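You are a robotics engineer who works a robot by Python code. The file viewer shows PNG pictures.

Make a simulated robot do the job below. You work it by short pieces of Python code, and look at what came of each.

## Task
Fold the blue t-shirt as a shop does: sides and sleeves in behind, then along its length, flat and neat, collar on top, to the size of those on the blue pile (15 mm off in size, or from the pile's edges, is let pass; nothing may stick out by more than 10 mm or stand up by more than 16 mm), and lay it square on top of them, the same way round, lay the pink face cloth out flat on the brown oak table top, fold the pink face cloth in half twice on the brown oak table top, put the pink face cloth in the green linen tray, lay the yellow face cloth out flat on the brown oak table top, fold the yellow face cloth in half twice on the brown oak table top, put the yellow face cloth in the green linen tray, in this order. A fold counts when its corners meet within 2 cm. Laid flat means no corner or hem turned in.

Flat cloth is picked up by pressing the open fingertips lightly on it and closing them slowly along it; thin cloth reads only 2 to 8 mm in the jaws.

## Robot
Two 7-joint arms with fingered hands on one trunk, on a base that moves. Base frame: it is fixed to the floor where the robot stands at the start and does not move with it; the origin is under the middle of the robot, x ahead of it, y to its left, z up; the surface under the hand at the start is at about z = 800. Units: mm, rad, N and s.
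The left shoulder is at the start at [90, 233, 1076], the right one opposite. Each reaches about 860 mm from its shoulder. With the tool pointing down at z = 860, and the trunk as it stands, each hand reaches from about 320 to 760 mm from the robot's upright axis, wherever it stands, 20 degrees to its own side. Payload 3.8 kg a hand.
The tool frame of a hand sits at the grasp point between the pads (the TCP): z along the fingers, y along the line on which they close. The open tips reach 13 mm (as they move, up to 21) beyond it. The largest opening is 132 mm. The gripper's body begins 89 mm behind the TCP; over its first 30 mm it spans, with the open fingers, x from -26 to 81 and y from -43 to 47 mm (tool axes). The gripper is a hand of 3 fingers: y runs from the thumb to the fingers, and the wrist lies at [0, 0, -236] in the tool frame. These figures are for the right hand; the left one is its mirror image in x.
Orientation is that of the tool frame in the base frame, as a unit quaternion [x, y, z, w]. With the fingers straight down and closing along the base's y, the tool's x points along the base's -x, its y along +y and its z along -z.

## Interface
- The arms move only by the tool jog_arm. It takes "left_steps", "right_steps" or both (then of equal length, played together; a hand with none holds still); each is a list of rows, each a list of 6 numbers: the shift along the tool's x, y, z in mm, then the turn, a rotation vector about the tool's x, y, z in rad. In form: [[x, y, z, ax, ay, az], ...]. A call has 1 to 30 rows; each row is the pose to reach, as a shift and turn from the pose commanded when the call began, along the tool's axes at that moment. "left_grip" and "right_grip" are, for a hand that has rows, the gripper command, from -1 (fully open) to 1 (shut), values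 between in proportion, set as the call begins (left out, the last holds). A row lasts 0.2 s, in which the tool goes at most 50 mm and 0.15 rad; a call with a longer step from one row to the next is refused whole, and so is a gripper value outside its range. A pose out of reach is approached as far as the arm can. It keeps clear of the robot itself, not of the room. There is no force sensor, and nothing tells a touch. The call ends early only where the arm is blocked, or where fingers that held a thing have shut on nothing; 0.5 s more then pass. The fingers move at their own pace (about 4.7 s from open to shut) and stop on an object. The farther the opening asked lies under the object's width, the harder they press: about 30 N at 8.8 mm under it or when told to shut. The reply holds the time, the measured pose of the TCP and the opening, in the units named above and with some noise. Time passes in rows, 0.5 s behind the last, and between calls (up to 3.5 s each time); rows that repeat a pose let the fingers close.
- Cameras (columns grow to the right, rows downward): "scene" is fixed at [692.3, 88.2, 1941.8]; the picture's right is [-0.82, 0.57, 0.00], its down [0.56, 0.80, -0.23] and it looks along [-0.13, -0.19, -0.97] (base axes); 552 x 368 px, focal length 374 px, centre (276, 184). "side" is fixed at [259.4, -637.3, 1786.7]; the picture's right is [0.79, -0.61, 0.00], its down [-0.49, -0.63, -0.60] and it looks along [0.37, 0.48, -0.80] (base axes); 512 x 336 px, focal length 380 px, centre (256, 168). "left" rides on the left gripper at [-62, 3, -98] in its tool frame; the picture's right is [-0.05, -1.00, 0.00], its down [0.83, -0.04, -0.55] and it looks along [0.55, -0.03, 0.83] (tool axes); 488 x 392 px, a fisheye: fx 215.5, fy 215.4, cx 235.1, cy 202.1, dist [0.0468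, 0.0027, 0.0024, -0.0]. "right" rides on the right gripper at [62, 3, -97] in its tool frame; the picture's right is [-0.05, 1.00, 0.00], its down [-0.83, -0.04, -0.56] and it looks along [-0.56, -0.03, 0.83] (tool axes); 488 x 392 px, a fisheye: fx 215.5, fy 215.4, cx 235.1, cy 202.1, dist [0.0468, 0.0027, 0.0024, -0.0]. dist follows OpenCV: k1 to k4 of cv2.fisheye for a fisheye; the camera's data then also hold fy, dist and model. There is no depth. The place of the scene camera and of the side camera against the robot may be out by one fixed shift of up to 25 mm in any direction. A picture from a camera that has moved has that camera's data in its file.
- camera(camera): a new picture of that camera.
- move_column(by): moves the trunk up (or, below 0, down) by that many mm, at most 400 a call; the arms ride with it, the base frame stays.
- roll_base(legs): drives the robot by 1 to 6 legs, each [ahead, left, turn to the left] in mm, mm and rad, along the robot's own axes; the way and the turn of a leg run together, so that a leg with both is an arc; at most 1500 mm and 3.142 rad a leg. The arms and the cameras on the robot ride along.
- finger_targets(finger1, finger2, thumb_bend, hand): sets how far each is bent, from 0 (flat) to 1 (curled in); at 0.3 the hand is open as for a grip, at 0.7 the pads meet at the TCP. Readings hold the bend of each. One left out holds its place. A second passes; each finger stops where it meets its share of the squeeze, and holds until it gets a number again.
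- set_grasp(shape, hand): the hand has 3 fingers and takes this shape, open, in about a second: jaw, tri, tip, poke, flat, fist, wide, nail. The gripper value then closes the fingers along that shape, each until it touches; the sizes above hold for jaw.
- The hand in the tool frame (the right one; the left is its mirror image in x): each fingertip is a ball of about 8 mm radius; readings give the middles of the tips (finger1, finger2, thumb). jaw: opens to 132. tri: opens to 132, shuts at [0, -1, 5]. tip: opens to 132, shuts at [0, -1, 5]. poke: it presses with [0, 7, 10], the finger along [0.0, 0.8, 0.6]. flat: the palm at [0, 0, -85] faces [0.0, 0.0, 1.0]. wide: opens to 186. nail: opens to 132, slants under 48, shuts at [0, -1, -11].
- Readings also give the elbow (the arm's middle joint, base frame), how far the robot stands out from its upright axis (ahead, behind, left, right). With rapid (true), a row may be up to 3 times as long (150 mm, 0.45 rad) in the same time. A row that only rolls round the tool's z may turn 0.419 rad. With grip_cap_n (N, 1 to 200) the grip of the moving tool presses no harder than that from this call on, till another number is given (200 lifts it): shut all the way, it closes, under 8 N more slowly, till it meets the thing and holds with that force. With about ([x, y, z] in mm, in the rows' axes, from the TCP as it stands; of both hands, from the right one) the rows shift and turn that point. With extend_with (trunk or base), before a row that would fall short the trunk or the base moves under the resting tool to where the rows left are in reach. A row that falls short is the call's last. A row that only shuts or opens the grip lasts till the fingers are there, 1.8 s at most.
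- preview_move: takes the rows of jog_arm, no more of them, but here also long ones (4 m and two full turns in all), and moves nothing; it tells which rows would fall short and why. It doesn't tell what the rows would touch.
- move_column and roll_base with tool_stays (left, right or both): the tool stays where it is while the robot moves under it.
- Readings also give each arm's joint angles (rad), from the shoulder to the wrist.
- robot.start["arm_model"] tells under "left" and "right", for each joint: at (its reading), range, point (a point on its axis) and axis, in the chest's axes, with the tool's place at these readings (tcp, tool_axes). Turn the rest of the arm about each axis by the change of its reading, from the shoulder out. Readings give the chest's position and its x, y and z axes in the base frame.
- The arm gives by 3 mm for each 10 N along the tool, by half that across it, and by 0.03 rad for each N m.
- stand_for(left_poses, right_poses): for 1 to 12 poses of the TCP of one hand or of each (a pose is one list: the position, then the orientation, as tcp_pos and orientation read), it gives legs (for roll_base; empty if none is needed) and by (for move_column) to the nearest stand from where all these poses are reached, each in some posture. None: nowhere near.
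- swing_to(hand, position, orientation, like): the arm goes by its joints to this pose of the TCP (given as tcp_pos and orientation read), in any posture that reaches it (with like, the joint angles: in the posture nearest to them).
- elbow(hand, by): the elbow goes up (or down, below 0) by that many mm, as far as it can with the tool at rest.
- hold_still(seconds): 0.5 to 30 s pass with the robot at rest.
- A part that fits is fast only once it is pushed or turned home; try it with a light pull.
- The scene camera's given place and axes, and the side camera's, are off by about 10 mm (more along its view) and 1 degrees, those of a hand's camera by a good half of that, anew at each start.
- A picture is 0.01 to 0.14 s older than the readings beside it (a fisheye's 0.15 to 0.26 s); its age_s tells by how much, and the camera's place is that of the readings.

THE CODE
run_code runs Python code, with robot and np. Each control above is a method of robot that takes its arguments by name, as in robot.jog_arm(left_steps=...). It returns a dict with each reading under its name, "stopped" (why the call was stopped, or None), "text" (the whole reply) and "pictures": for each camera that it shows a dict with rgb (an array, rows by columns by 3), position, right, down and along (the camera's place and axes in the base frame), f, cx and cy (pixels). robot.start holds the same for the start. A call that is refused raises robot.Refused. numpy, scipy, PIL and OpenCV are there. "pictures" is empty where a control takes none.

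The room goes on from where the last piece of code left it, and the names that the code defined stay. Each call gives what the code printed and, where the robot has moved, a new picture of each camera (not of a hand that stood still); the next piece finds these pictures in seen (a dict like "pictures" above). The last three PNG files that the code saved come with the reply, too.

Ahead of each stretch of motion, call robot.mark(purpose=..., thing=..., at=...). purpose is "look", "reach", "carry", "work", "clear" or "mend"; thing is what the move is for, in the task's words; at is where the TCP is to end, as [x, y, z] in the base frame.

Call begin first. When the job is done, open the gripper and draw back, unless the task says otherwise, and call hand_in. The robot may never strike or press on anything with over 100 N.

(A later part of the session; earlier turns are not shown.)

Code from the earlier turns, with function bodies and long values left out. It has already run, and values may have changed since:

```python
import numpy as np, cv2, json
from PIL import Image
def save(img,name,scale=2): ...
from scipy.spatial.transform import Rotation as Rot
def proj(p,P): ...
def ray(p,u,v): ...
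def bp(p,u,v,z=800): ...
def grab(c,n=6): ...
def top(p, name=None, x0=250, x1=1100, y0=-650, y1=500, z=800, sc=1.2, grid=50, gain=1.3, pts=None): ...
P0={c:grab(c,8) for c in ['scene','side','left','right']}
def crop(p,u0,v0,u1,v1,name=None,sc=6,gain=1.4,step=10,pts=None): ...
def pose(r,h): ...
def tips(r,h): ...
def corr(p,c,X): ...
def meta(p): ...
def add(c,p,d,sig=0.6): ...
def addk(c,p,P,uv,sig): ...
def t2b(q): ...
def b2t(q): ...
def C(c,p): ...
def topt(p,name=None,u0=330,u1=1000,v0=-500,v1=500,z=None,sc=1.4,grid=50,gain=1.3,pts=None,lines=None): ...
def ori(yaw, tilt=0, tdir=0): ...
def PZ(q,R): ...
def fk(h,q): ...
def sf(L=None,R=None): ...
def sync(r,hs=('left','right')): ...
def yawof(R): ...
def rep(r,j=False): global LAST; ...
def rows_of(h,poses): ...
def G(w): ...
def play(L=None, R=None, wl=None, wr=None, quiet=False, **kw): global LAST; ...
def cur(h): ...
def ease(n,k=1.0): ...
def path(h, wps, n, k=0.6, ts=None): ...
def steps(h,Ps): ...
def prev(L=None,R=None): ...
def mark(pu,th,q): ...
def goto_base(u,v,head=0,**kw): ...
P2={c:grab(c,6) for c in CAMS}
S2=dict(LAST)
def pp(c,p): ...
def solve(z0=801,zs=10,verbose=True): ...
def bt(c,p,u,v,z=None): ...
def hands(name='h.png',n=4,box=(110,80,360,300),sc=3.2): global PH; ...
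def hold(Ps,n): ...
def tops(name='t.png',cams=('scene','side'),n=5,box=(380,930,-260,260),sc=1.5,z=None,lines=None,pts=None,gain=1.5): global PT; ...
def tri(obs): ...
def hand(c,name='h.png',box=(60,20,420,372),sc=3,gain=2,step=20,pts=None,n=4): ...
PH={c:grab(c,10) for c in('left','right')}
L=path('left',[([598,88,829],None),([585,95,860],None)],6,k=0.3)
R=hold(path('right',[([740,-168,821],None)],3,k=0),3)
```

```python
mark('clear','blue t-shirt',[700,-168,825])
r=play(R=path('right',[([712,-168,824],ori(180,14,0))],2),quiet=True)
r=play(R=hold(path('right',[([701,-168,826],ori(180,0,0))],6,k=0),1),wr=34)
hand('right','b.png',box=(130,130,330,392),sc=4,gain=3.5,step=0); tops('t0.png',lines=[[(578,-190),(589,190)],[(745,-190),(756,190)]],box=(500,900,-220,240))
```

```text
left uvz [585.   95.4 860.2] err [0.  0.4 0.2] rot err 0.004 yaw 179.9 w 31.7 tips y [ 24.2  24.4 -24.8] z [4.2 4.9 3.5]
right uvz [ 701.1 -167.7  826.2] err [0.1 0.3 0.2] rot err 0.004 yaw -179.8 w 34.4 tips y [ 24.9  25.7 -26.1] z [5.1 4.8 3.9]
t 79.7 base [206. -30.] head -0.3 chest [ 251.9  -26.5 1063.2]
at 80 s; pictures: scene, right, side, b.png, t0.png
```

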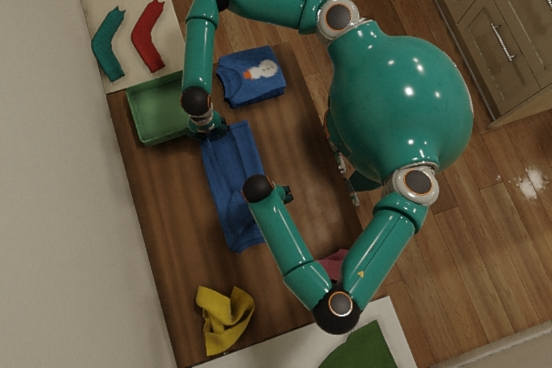

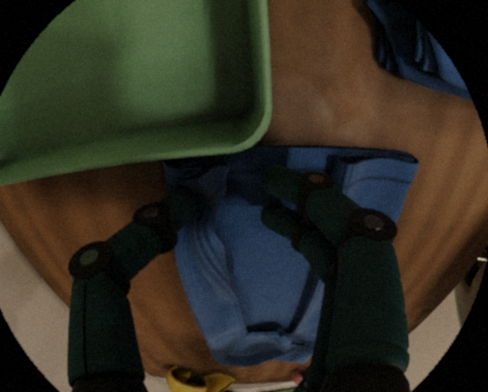

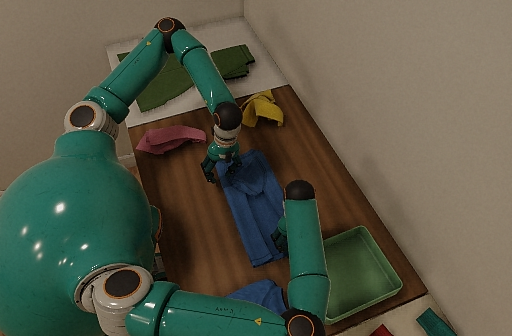

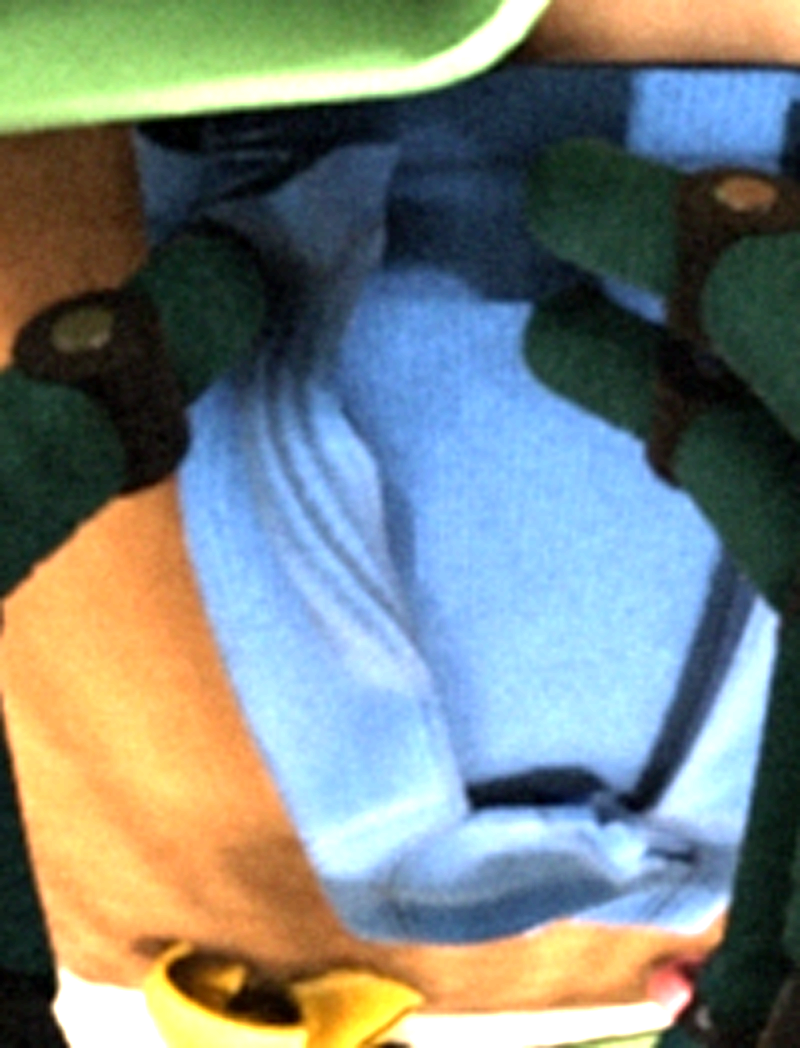

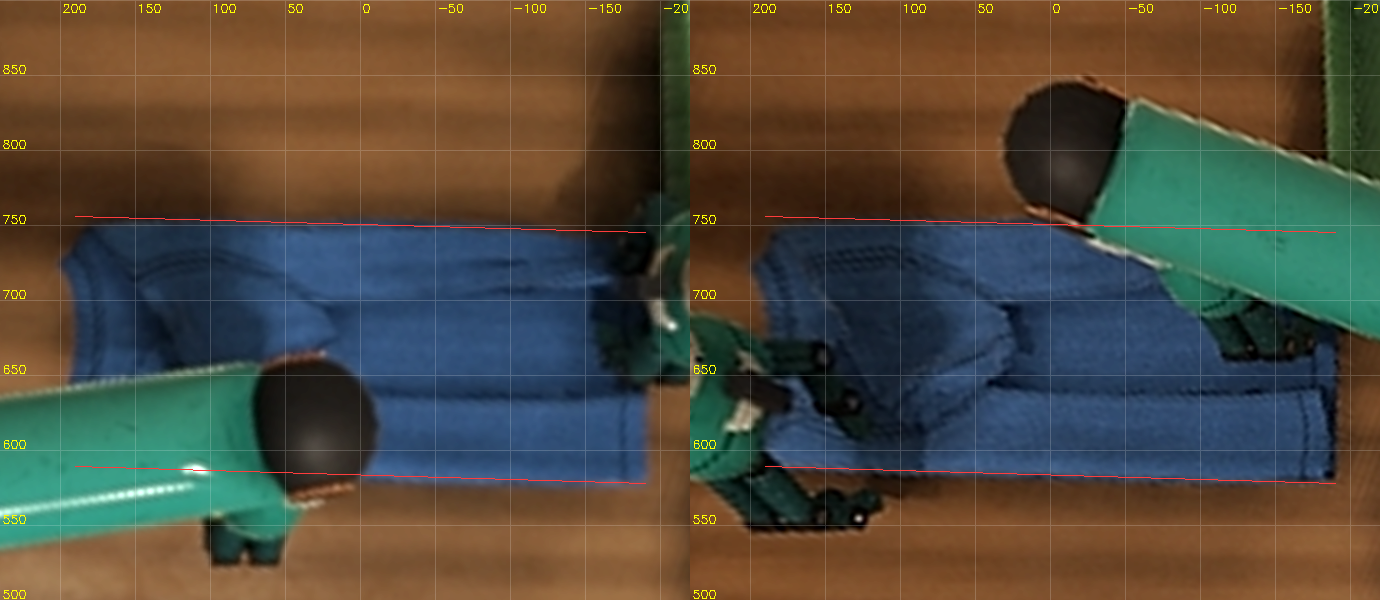

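```python
mark('work','blue t-shirt',[630,-160,860])
r=play(R=path('right',[([703,-168,825.5],ori(180,10,180)),([675,-168,824.5],None),([645,-168,824.5],None),([625,-160,860],ori(180))],13,ts=[0,1,2.2,3.4,4.6],k=0.3))
hand('right','b.png',box=(60,100,400,392),sc=3,gain=3,step=0); tops('t0.png',lines=[[(578,-190),(589,190)],[(745,-190),(756,190)]],box=(500,900,-220,240))
```

```text
left uvz [585.   95.3 860.2] err [-0.   0.3  0.2] rot err 0.004 yaw 179.9 w 31.7 tips y [ 24.2  24.4 -24.8] z [4.2 4.9 3.5]
right uvz [ 624.8 -160.9  860. ] err [-0.2 -0.9  0. ] rot err 0.002 yaw -179.9 w 34.4 tips y [ 24.9  25.7 -26.1] z [5.1 4.8 3.9]
t 82.8 base [206. -30.] head -0.3 chest [ 252.2  -26.7 1061.8]
at 83 s; pictures: scene, right, side, b.png, t0.png
```

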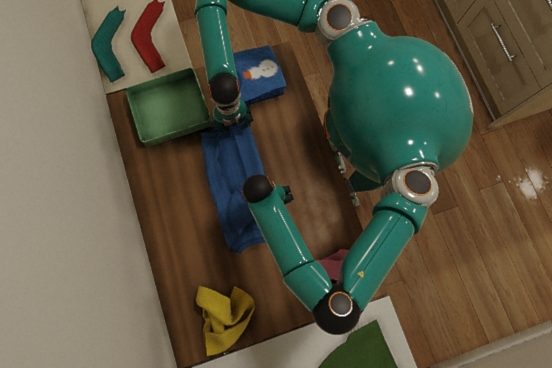

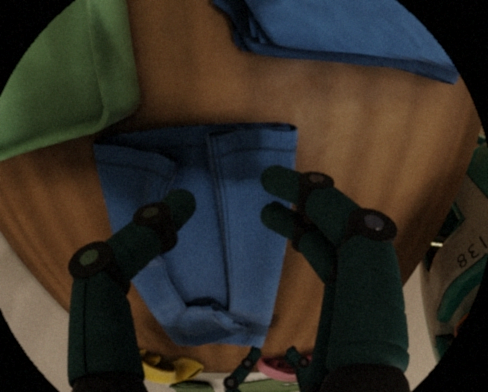

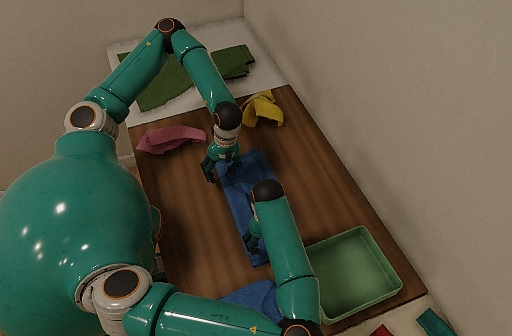

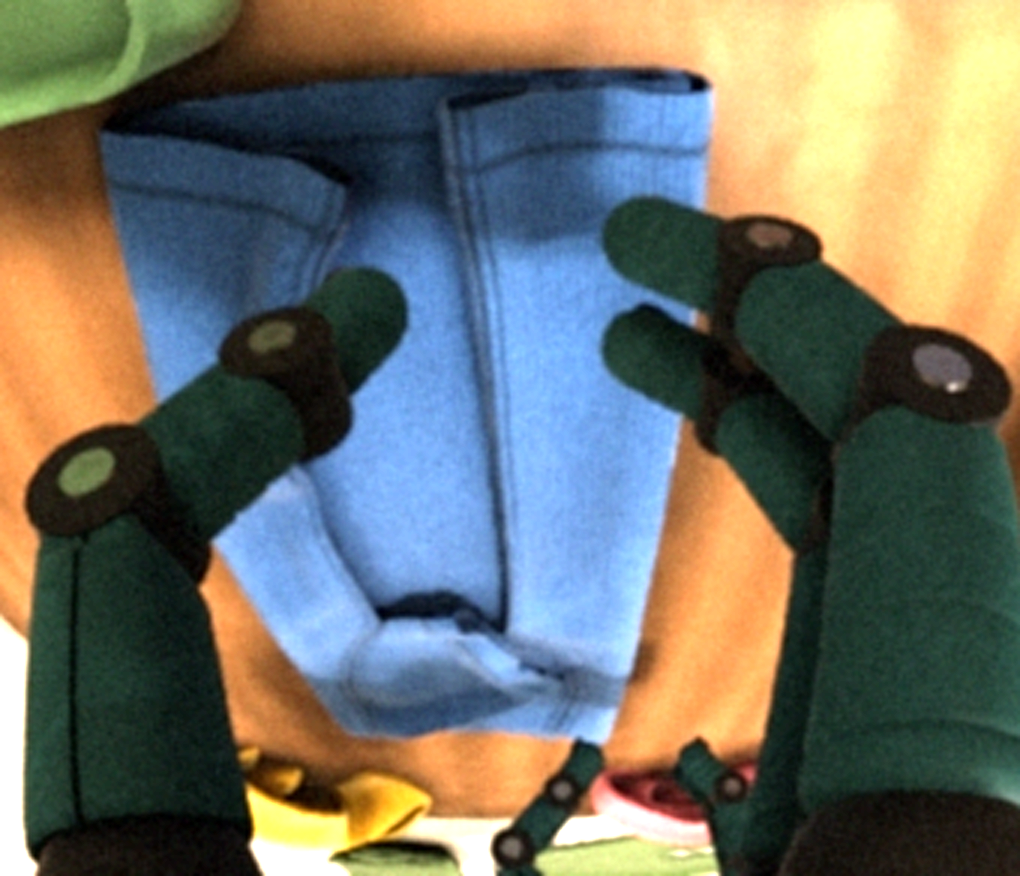

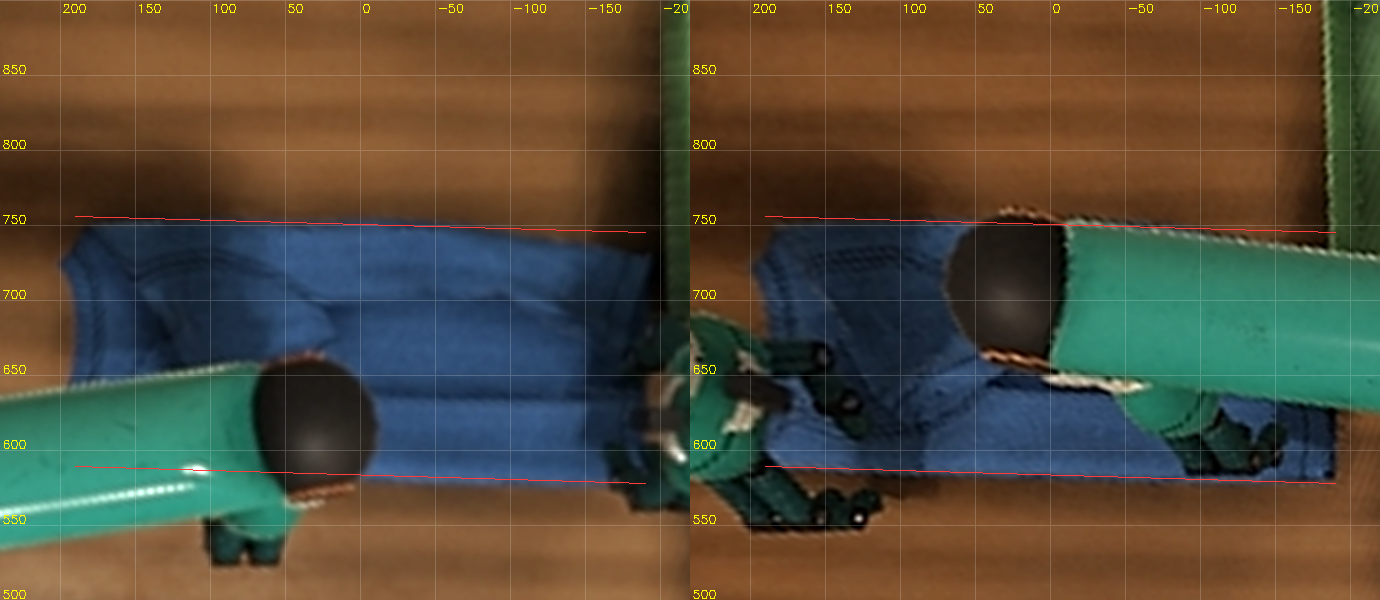

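```python
p=C('left',P2['left']); t,R=pose(S2,'left')
for nm,uv,x in[('thumb j1',(312,204),-11),('thumb j2',(387,257),-13),('f j1',(125,167),-23),('f j2',(52,214),-25),('thumb j2 outer',(412,265),-13),('f j2 outer',(27,225),-25)]:
    o=R.inv().apply(p['position']-t); d=R.inv().apply(ray(p,*uv)); print(nm,o+d*(x-o[0])/d[0])
PT={c:grab(c,8) for c in('scene','side','left','right')}
print('pink far end',b2t(tri([('scene',P0['scene'],(292.5,270)),('side',P0['side'],(205.5,135))])))
topt(C('left',PT['left']),'a.png',540,800,-20,240,z=806,sc=3.5,grid=20,gain=2)
topt(C('right',PT['right']),'b.png',540,800,-230,30,z=806,sc=3.5,grid=20,gain=2.6);
```

```text
thumb j1 [-11.  -33.9 -18.1]
thumb j2 [-13.  -50.1 -48.7]
f j1 [-23.   37.8 -17. ]
f j2 [-25.   45.2 -49.8]
thumb j2 outer [-13.  -58.4 -52.8]
f j2 outer [-25.   50.5 -55.2]
pink far end [595.2 293.4 826.6]
at 83 s; pictures: a.png, b.png
```

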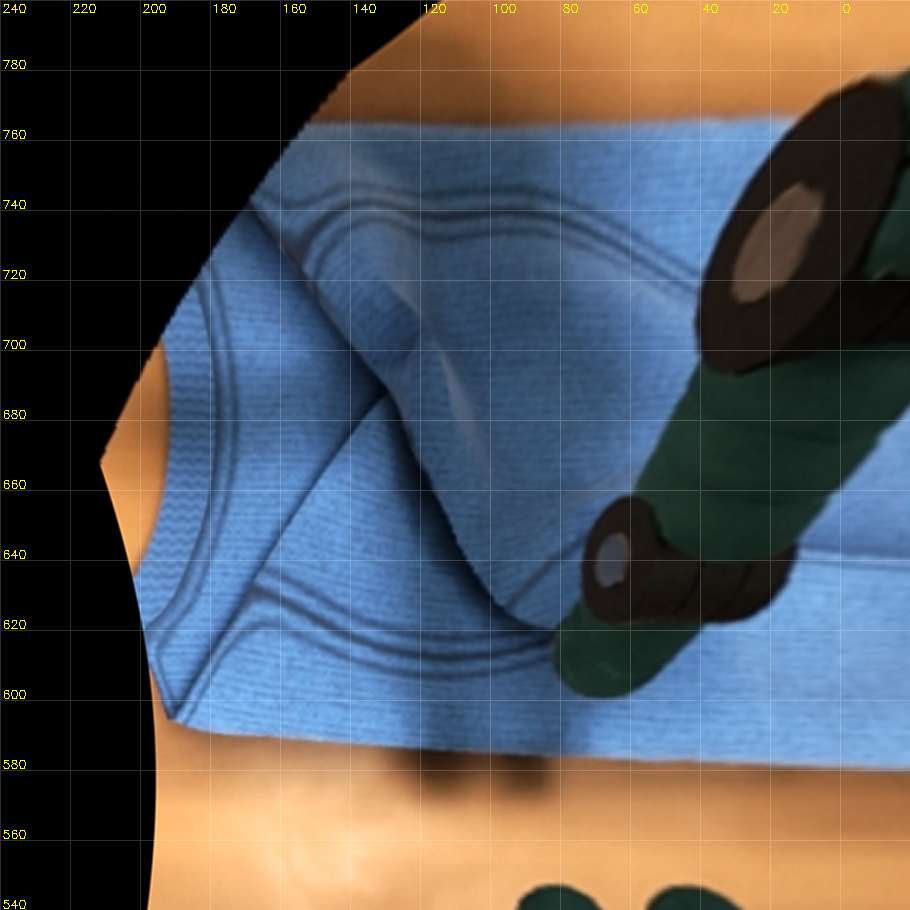

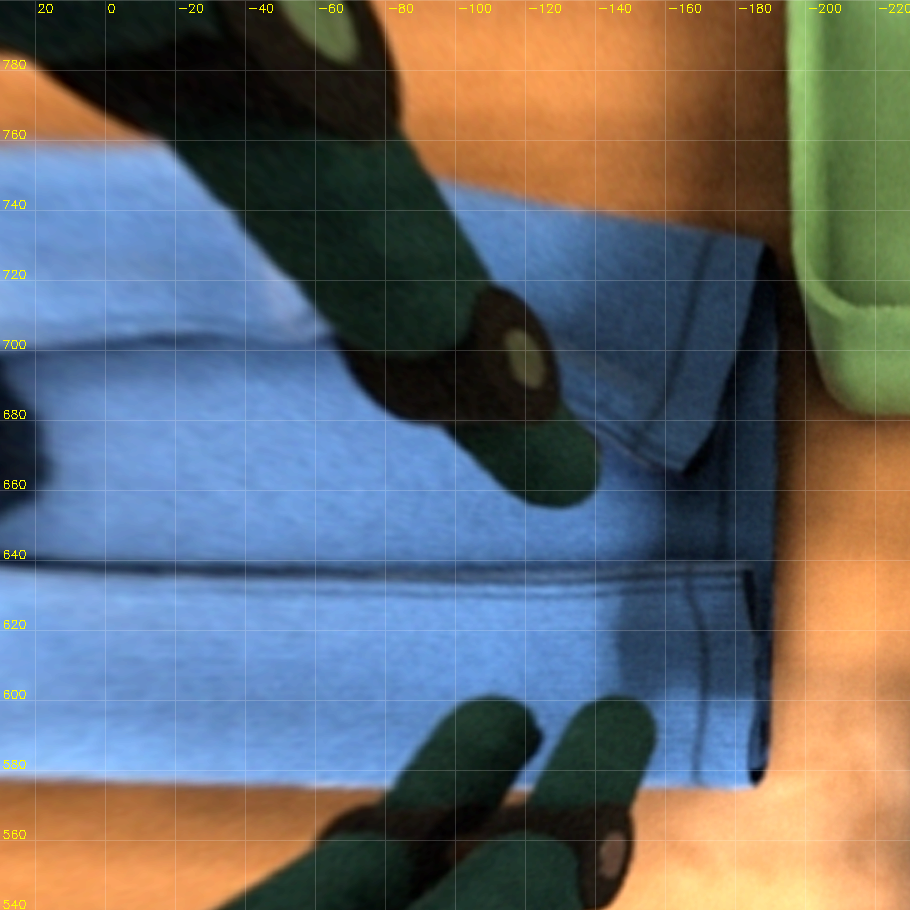

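```python
mark('reach','blue t-shirt',[668,172,814])
L=path('left',[([645,165,850],None),([668,172,826],None),([668,172,814],None)],13,ts=[0,2,3,4])
R=path('right',[([598,-136,850],ori(90))],13,k=0.25)
print(steps('right',R))
r=play(L,R,wr=28)
mark('work','blue t-shirt',[668,212,814])
r=play(L=path('left',[([668,212,814],None)],7))
tops('t0.png',lines=[[(578,-190),(589,190)],[(745,-190),(756,190)]],box=(500,900,-220,280)); hands(box=(60,20,420,372),sc=2.2)
```

```text
(np.float64(3.597170655433726), 0.1507449447124753)
left uvz [669.3 172.3 817.5] err [1.3 0.3 3.5] rot err 0.012 yaw 179.9 w 31.9 tips y [ 24.2  24.4 -24.4] z [4.2 4.9 3.7]
right uvz [ 597.9 -136.6  850.6] err [-0.1 -0.6  0.6] rot err 0.003 yaw 90.2 w 28.3 tips y [ 22.4  21.5 -22.6] z [5.  4.2 4.5]
t 85.9 base [206. -30.] head -0.3 chest [ 251.2  -26.6 1063.6]
left uvz [668.9 210.5 818.3] err [ 0.9 -1.5  4.3] rot err 0.013 yaw 179.6 w 31.5 tips y [ 24.2  24.4 -25. ] z [4.2 4.9 3.8]
right uvz [ 597.3 -137.   850.3] err [-0.7 -1.   0.3] rot err 0.003 yaw 90.2 w 28.3 tips y [ 22.4  21.5 -22.6] z [5.  4.2 4.5]
t 87.8 base [206.  -30.1] head -0.3 chest [ 251.1  -26.9 1063.6]
at 88 s; pictures: scene, right, left, side, t0.png, h.png
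```

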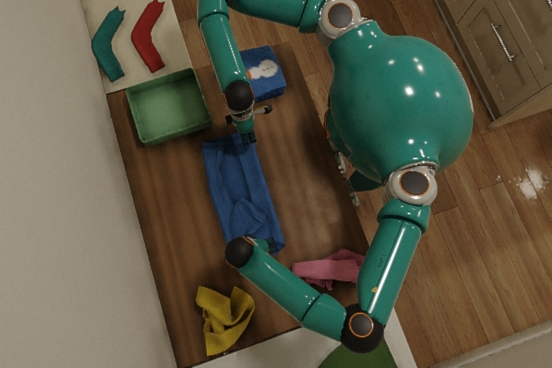

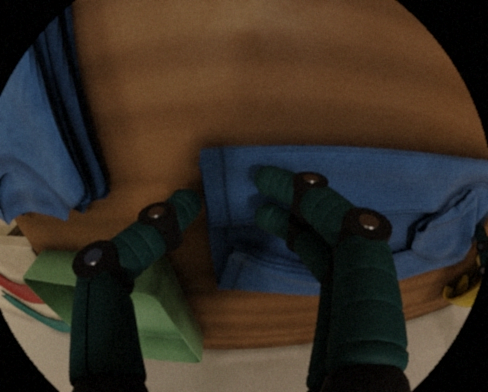

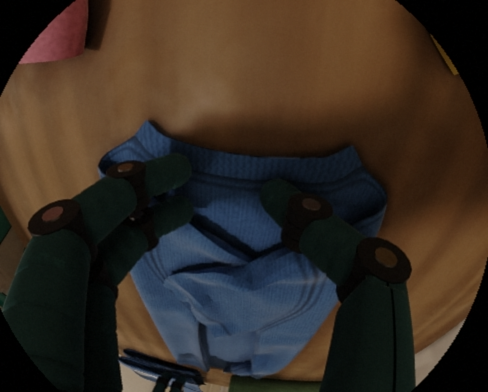

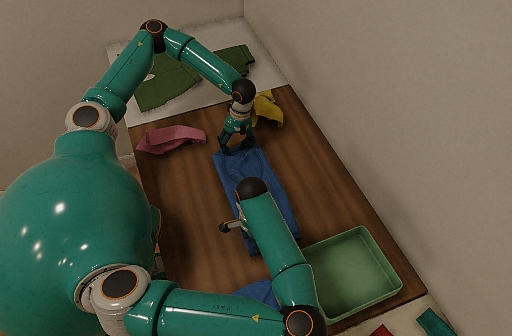

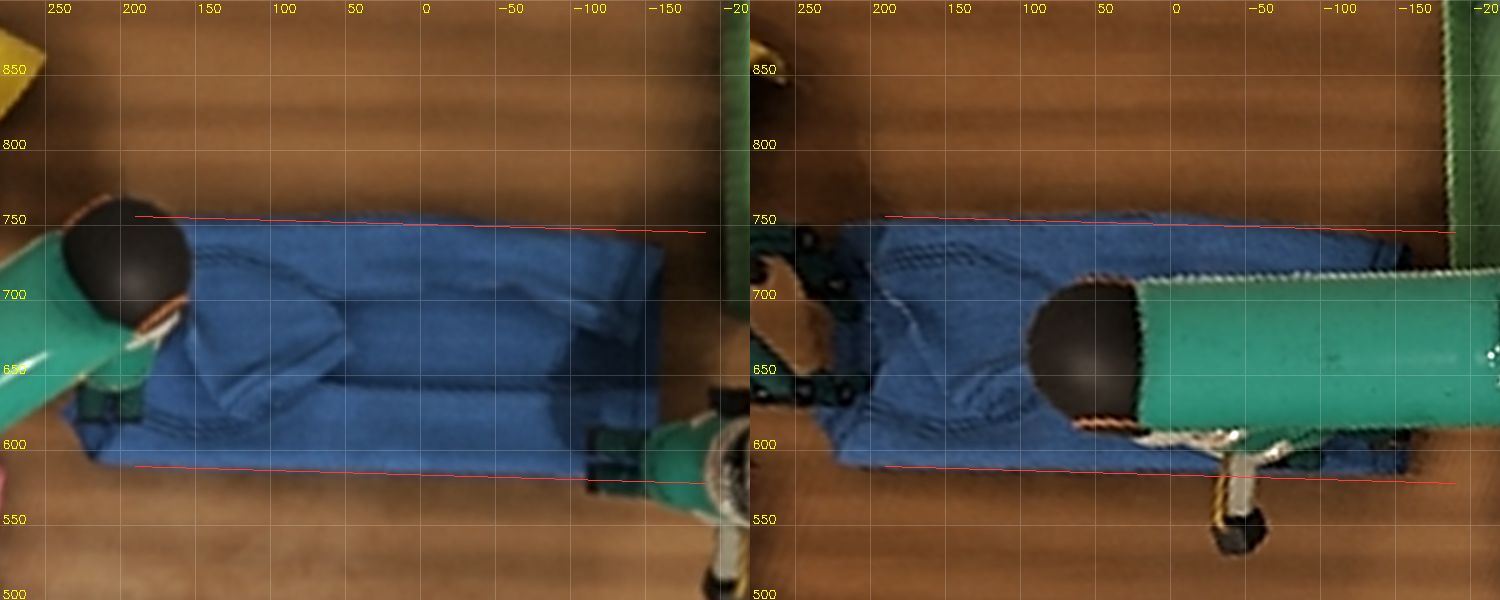

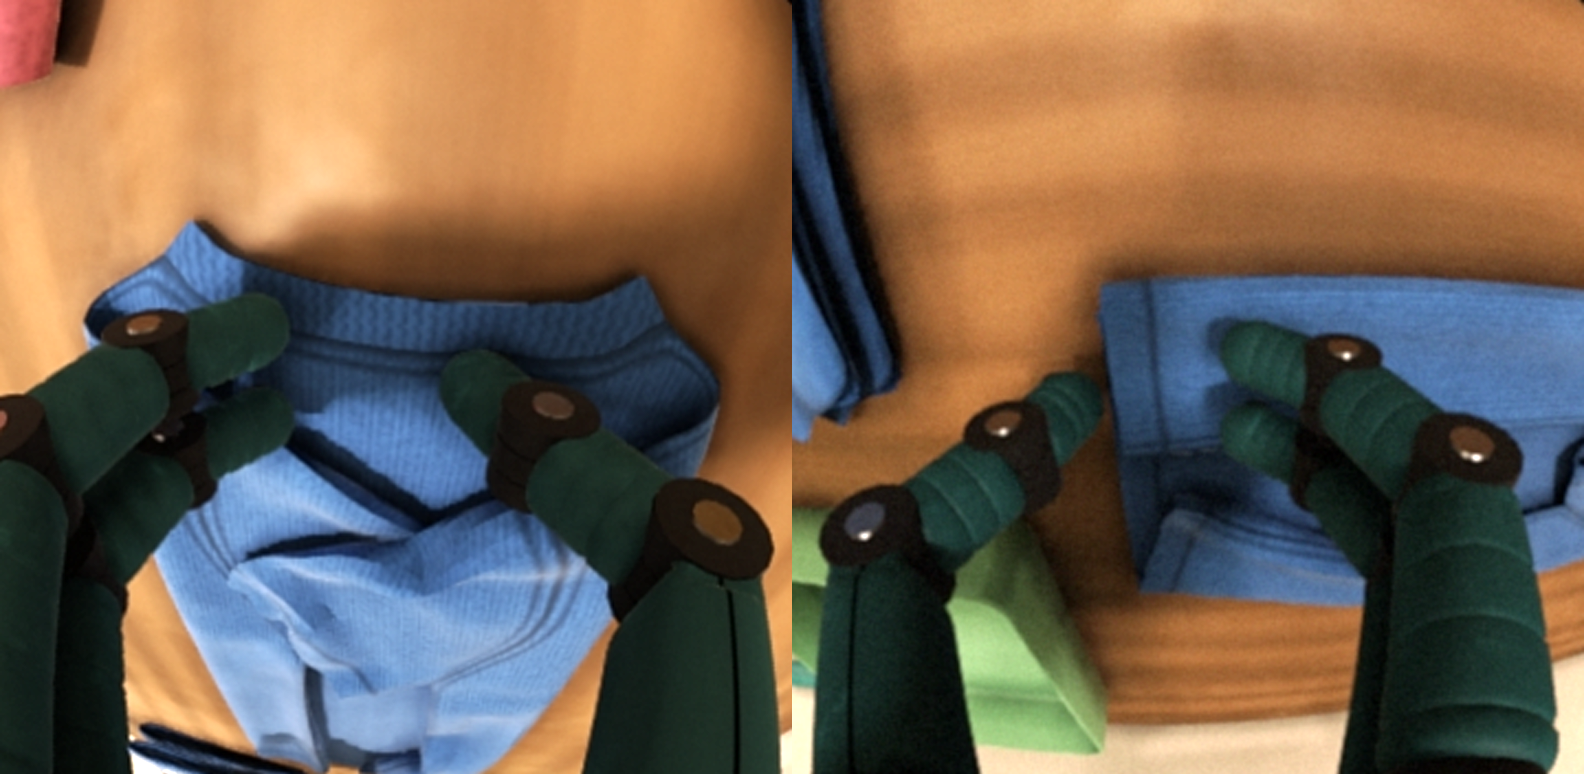

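```python
r=play(L=path('left',[([668,220,814.5],None)],2),quiet=True)
mark('reach','blue t-shirt',[716,-135,835])
L=path('left',[([668,218,835],None),([690,120,875],ori(155)),([714,-80,870],ori(100)),([716,-135,840],ori(90))],18,k=0.3,ts=[0,0.5,1.6,3.4,4.1])
R=path('right',[([606,-135,836],ori(90))],18)
print(steps('left',L)); prev(L,R)
```

```text
(np.float64(35.09770526850847), 0.15717903080389797)
every row is in reach
left fingertips at the last pose, as now bent (base frame): [[669.0, -306.0, 835.0], [646.0, -299.0, 835.0], [644.0, -350.0, 836.0]]
right fingertips at the last pose, as now bent (base frame): [[540.0, -272.0, 831.0], [563.0, -278.0, 831.0], [539.0, -318.0, 832.0]]
at 89 s; pictures: scene, left, side
```

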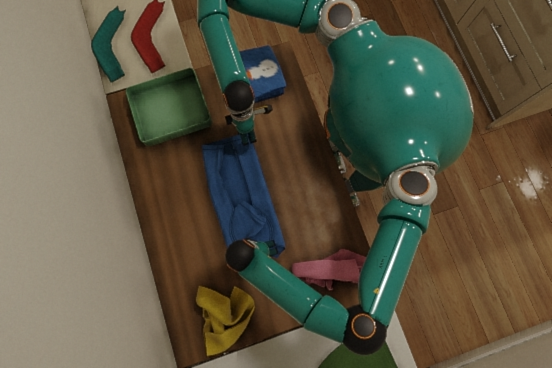

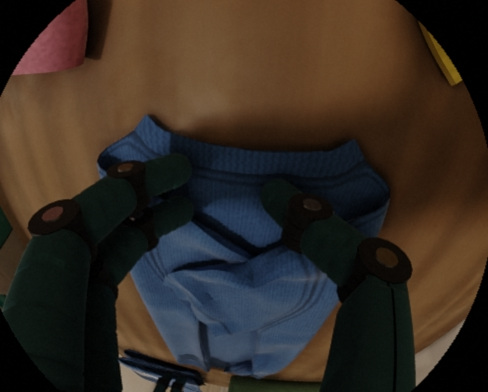

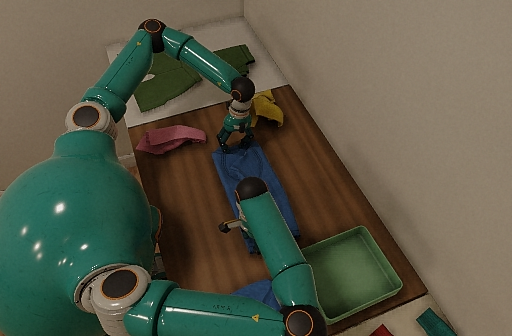

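```python
OL=ori(90,4,180); OR=ori(90,4,0)
L=path('left',[([668,218,835],None),([690,120,875],ori(155)),([714,-80,870],ori(100,3,180)),([716,-135,838],OL)],20,k=0.3,ts=[0,0.5,1.6,3.4,4.1])
R=path('right',[([606,-135,836],OR)],20)
r=play(L,R,wl=28); rep(r,True)
hands(box=(60,20,420,372),sc=2.2); tops('t0.png',box=(500,900,-220,280))
Image.fromarray(np.hstack([topt(C(c,PH[c]),None,560,780,-220,-40,z=806,sc=4,grid=20,gain=2.4) for c in('left','right')])).save('t.png')
```

```text
left uvz [ 715.8 -135.4  838.3] err [-0.2 -0.4  0.3] rot err 0.006 yaw 89.7 w 27.6 tips y [ 22.3  21.9 -23. ] z [6.3 6.3 4.5]
right uvz [ 605.3 -135.1  836.1] err [-0.7 -0.1  0.1] rot err 0.007 yaw 90.3 w 28.3 tips y [ 22.4  21.5 -22.6] z [5.  4.2 4.5]
t 92.9 base [206.  -30.1] head -0.3 chest [ 251.8  -27.  1062.7]
left uvz [ 715.8 -135.4  838.3] err [-0.2 -0.4  0.3] rot err 0.006 yaw 89.7 w 27.6 tips y [ 22.3  21.9 -23. ] z [6.3 6.3 4.5]
   q [2.17, 0.35, -1.48, 1.16, -1.34, 1.48, -0.32] elbow [ 614.3  138.7 1101. ]
right uvz [ 605.3 -135.1  836.1] err [-0.7 -0.1  0.1] rot err 0.007 yaw 90.3 w 28.3 tips y [ 22.4  21.5 -22.6] z [5.  4.2 4.5]
   q [1.94, 1.08, -1.32, 2.26, 1.55, -1.49, 0.04] elbow [ 571.1 -432.1 1095.9]
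t 92.9 base [206.  -30.1] head -0.3 chest [ 251.8  -27.  1062.7]
at 93 s; pictures: scene, right, left, side, h.png, t0.png, t.png
```

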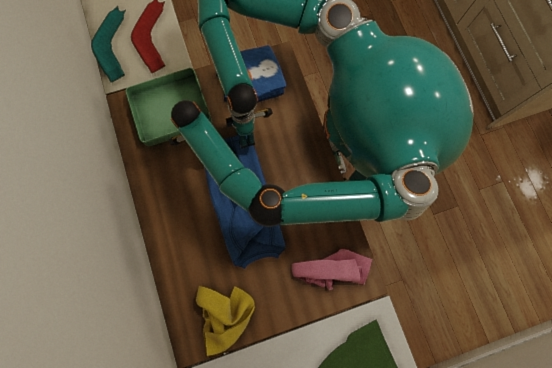

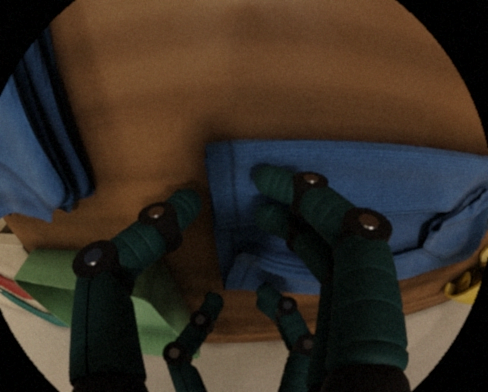

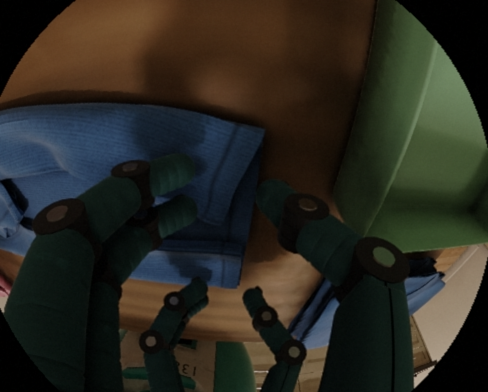

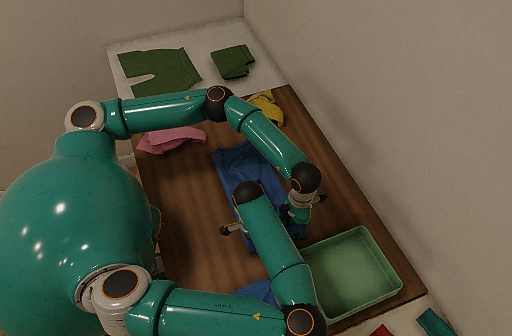

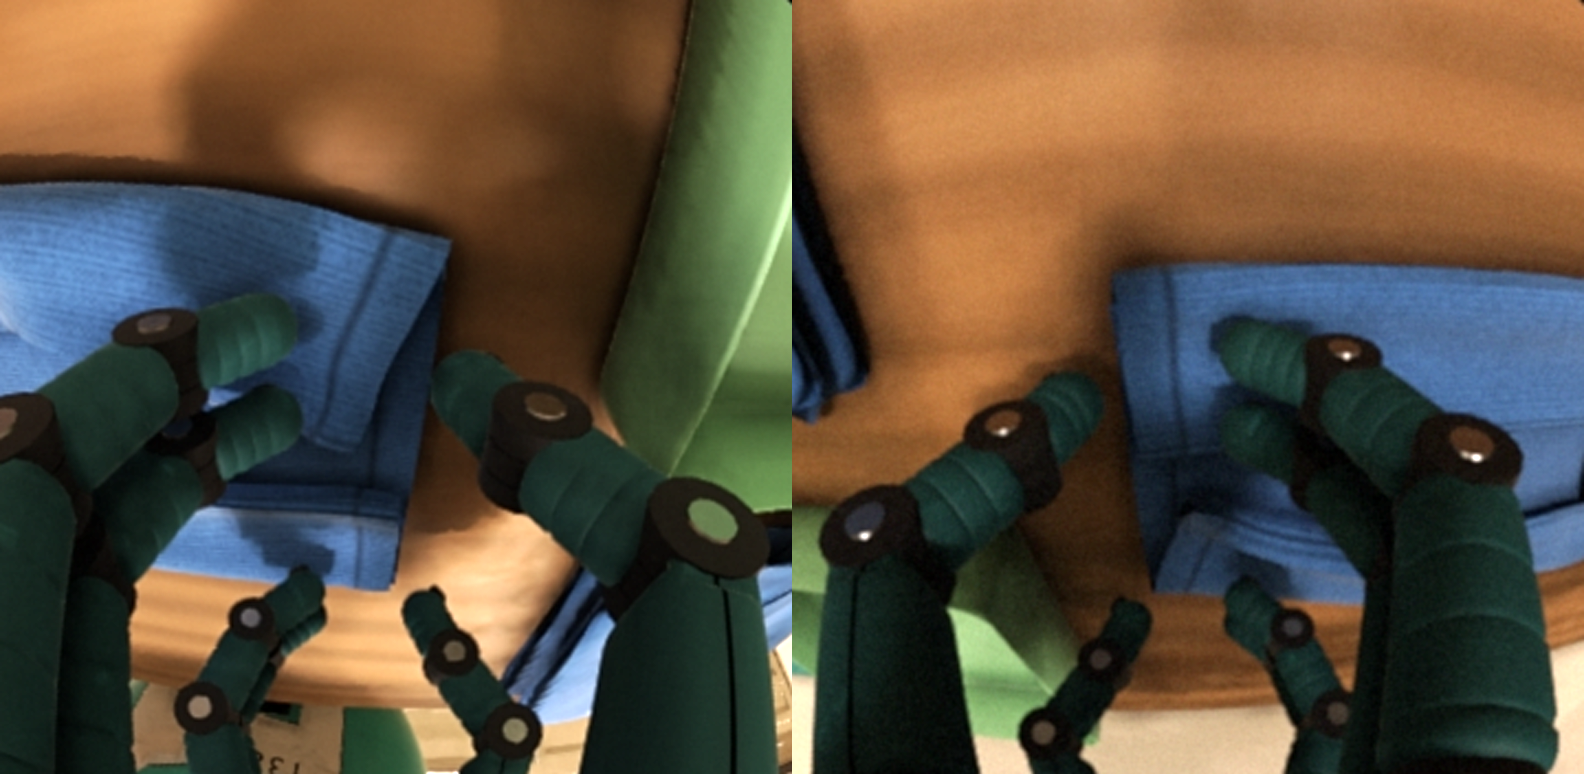

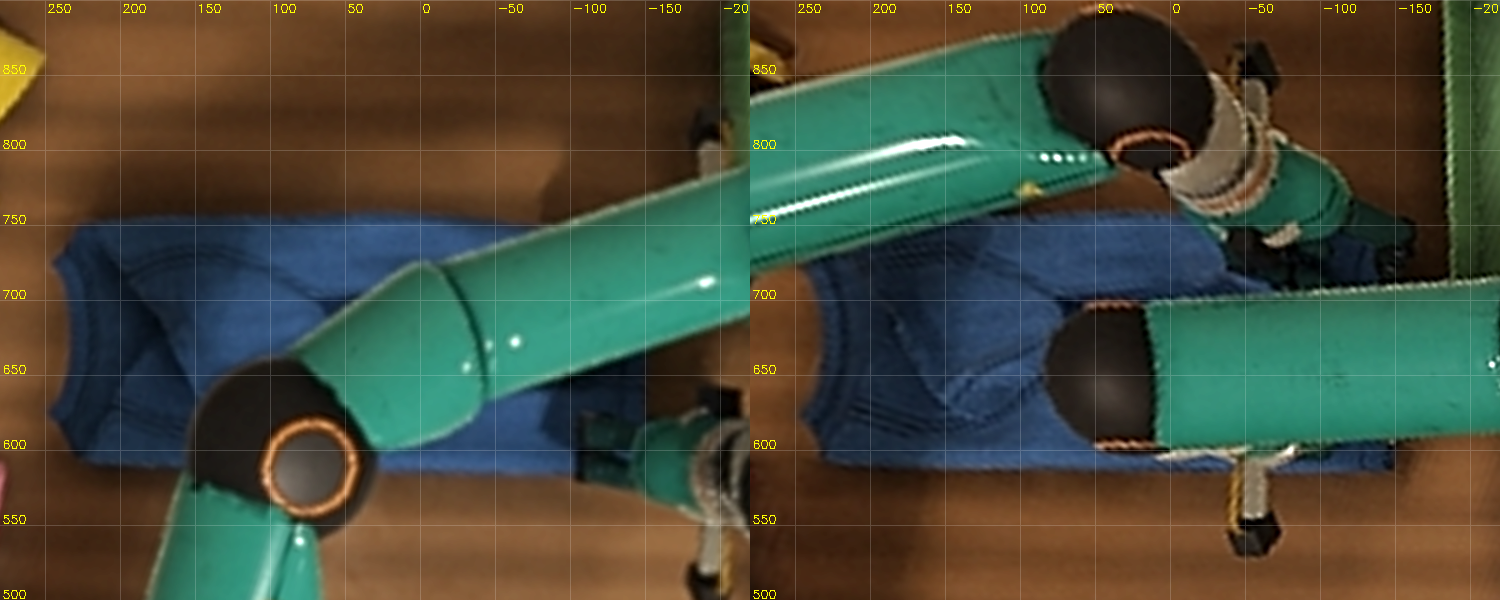

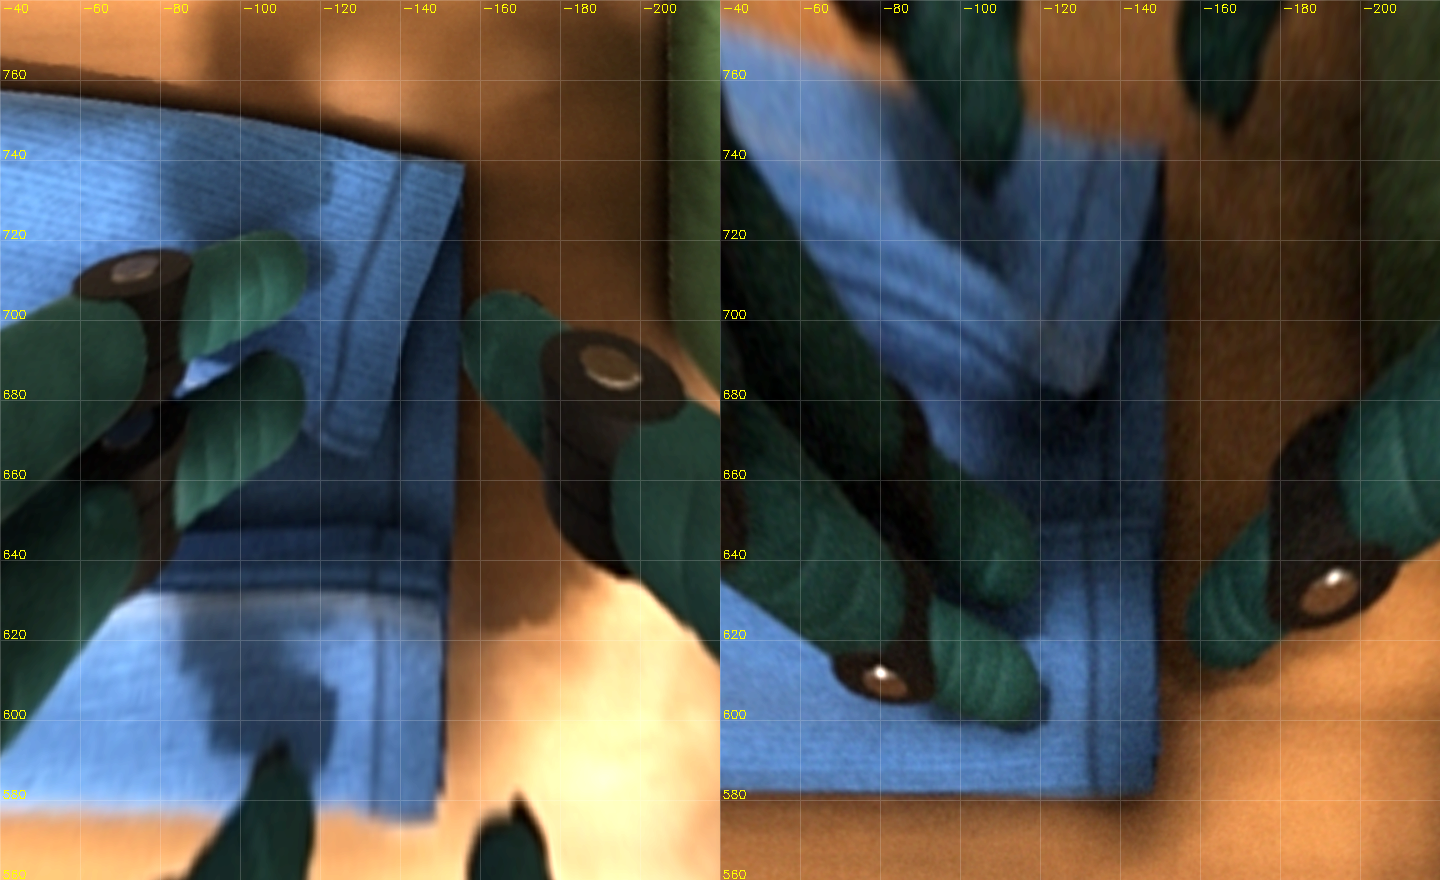

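```python
def lean(R,deg,tdir):
    d=np.array([np.cos(np.radians(tdir)),np.sin(np.radians(tdir)),0])
    return Rot.from_rotvec(t2b(np.cross([0,0,-1.],d))*np.radians(deg))*R
mark('reach','blue t-shirt',[716,-134,813.5])
r=play(path('left',[([717,-134,813.5],lean(OL,5,90))],5),path('right',[([606,-130,812],lean(OR,5,90))],5))
def closing(h,d,fr=(0.45,0.8,0.95,1,1,1)):
    p,R=cur(h); return [(p+np.array(d)*f,R) for f in fr]
mark('work','blue t-shirt',[722,205,830])
r=play(closing('left',[0,12,0.5]),closing('right',[0,12,0.5]),wl=0,wr=0,grip_cap_n=8)
r=play(path('left',[([717,-100,845],OL)],4),path('right',[([606,-96,845],OR)],4))
hands(box=(60,20,420,372),sc=2.2)
```

```text
left uvz [ 716.4 -133.7  815.5] err [-0.6  0.3  2. ] rot err 0.005 yaw 89.7 w 29.6 tips y [ 21.8  22.2 -23. ] z [4.6 5.5 4.5]
right uvz [ 605.9 -130.9  814.1] err [-0.1 -0.9  2.1] rot err 0.007 yaw 90.3 w 28.9 tips y [ 21.   21.5 -22.6] z [5.2 4.2 4.5]
t 94.4 base [206. -30.] head -0.3 chest [ 251.2  -26.9 1063. ]
left uvz [ 716.8 -120.5  817.4] err [-0.2  1.5  3.4] rot err 0.006 yaw 89.7 w 0.0 tips y [10.4  7.9 -8.7] z [6.5 5.9 6.4]
right uvz [ 605.6 -117.1  815.5] err [-0.4  0.9  3. ] rot err 0.010 yaw 90.3 w 0.0 tips y [  9.2   6.7 -12.5] z [5.7 7.6 4.7]
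t 96.1 base [206. -30.] head -0.3 chest [ 251.1  -26.5 1062.6]
left uvz [716.3 -99.8 845.4] err [-0.7  0.2  0.4] rot err 0.005 yaw 89.8 w 0.0 tips y [ 8.7  6.4 -8. ] z [5.2 6.3 5.6]
right uvz [606.  -96.1 845.9] err [ 0.  -0.1  0.9] rot err 0.006 yaw 89.8 w 0.0 tips y [ 7.2  7.6 -9.8] z [4.5 6.3 5.4]
t 97.6 base [206.  -30.1] head -0.3 chest [ 251.5  -26.6 1063.3]
at 102 s; pictures: scene, right, left, side, h.png
```

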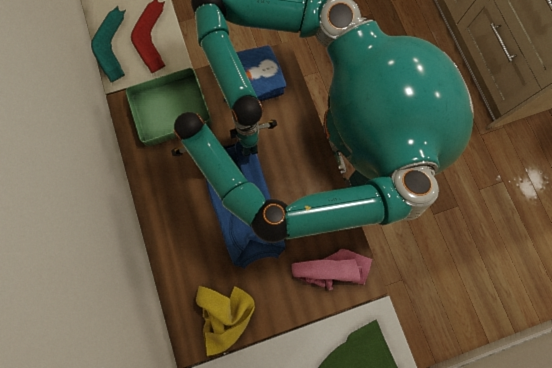

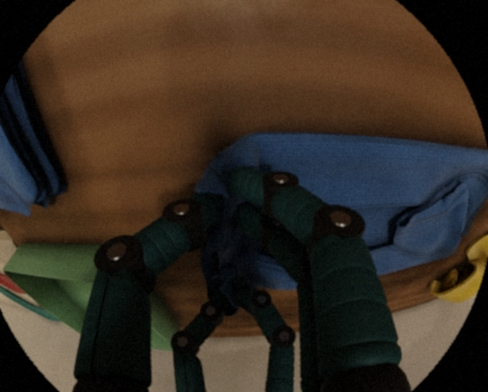

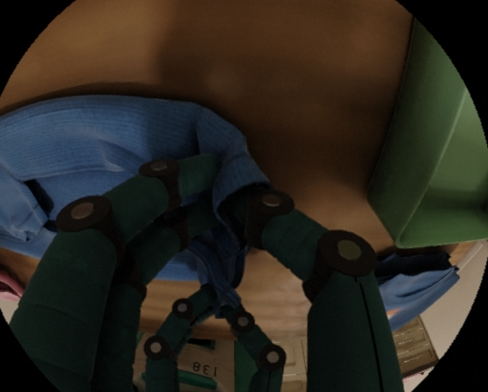

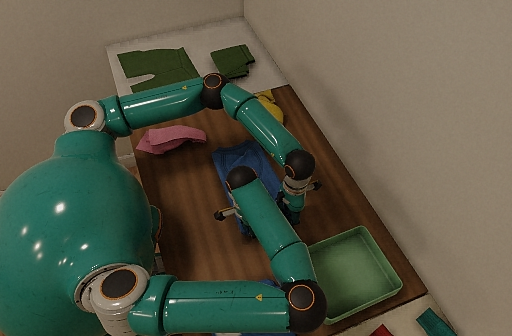

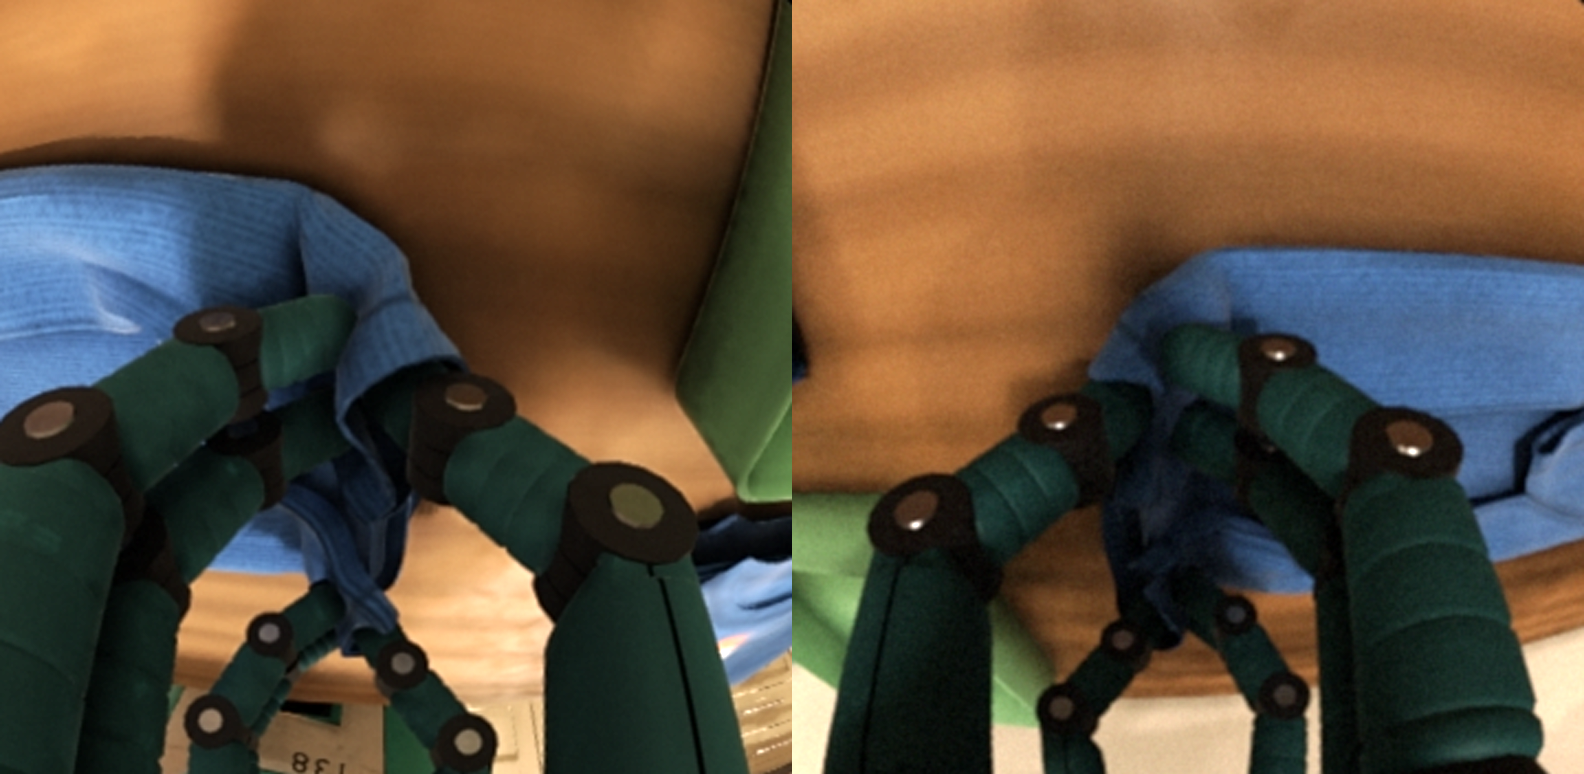

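```python
def arc(u0,du,O,dv=0):
    return [([u0+du*.2,-30+dv,905],O),([u0+du*.5,45+dv,950],O),([u0+du*.8,122+dv,900],lean(O,7,270)),([u0+du,186+dv,835],lean(O,15,270))]
L=path('left',arc(717,11,OL,-2),20,ts=[0,.9,1.9,2.9,3.9]); R=path('right',arc(606,10,OR,1),20,ts=[0,.9,1.9,2.9,3.9])
prev(L,R)
r=play(L,R); rep(r,True)
hands(box=(60,20,420,372),sc=2.2); tops('t0.png',box=(500,850,-100,300),sc=2)
```

```text
every row is in reach
left fingertips at the last pose, as now bent (base frame): [[764.0, -18.0, 827.0], [740.0, -14.0, 829.0], [748.0, -31.0, 833.0]]
right fingertips at the last pose, as now bent (base frame): [[633.0, 20.0, 828.0], [656.0, 14.0, 829.0], [640.0, 0.0, 833.0]]
left uvz [727.8 184.4 835.1] err [-0.2  0.4  0.1] rot err 0.008 yaw 89.8 w 0.0 tips y [ 8.7  6.4 -8. ] z [5.2 6.3 5.6]
right uvz [615.3 186.4 835.3] err [-0.7 -0.6  0.3] rot err 0.004 yaw 89.8 w 0.0 tips y [ 6.8  7.6 -9.8] z [5.5 6.3 5.4]
t 110.8 base [206.  -30.1] head -0.3 chest [ 251.7  -26.8 1062.6]
left uvz [727.8 184.4 835.1] err [-0.2  0.4  0.1] rot err 0.008 yaw 89.8 w 0.0 tips y [ 8.7  6.4 -8. ] z [5.2 6.3 5.6]
   q [1.86, 1.33, -1.37, 1.73, -1.24, 1.3, -0.81] elbow [ 522.4  439.8 1101. ]
right uvz [615.3 186.4 835.3] err [-0.7 -0.6  0.3] rot err 0.004 yaw 89.8 w 0.0 tips y [ 6.8  7.6 -9.8] z [5.5 6.3 5.4]
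   q [2.28, -0.16, -1.44, 0.85, 1.65, -1.72, -0.11] elbow [ 538.9  -45.  1088.9]
t 110.8 base [206.  -30.1] head -0.3 chest [ 251.7  -26.8 1062.6]
at 111 s; pictures: scene, right, left, side, h.png, t0.png
```

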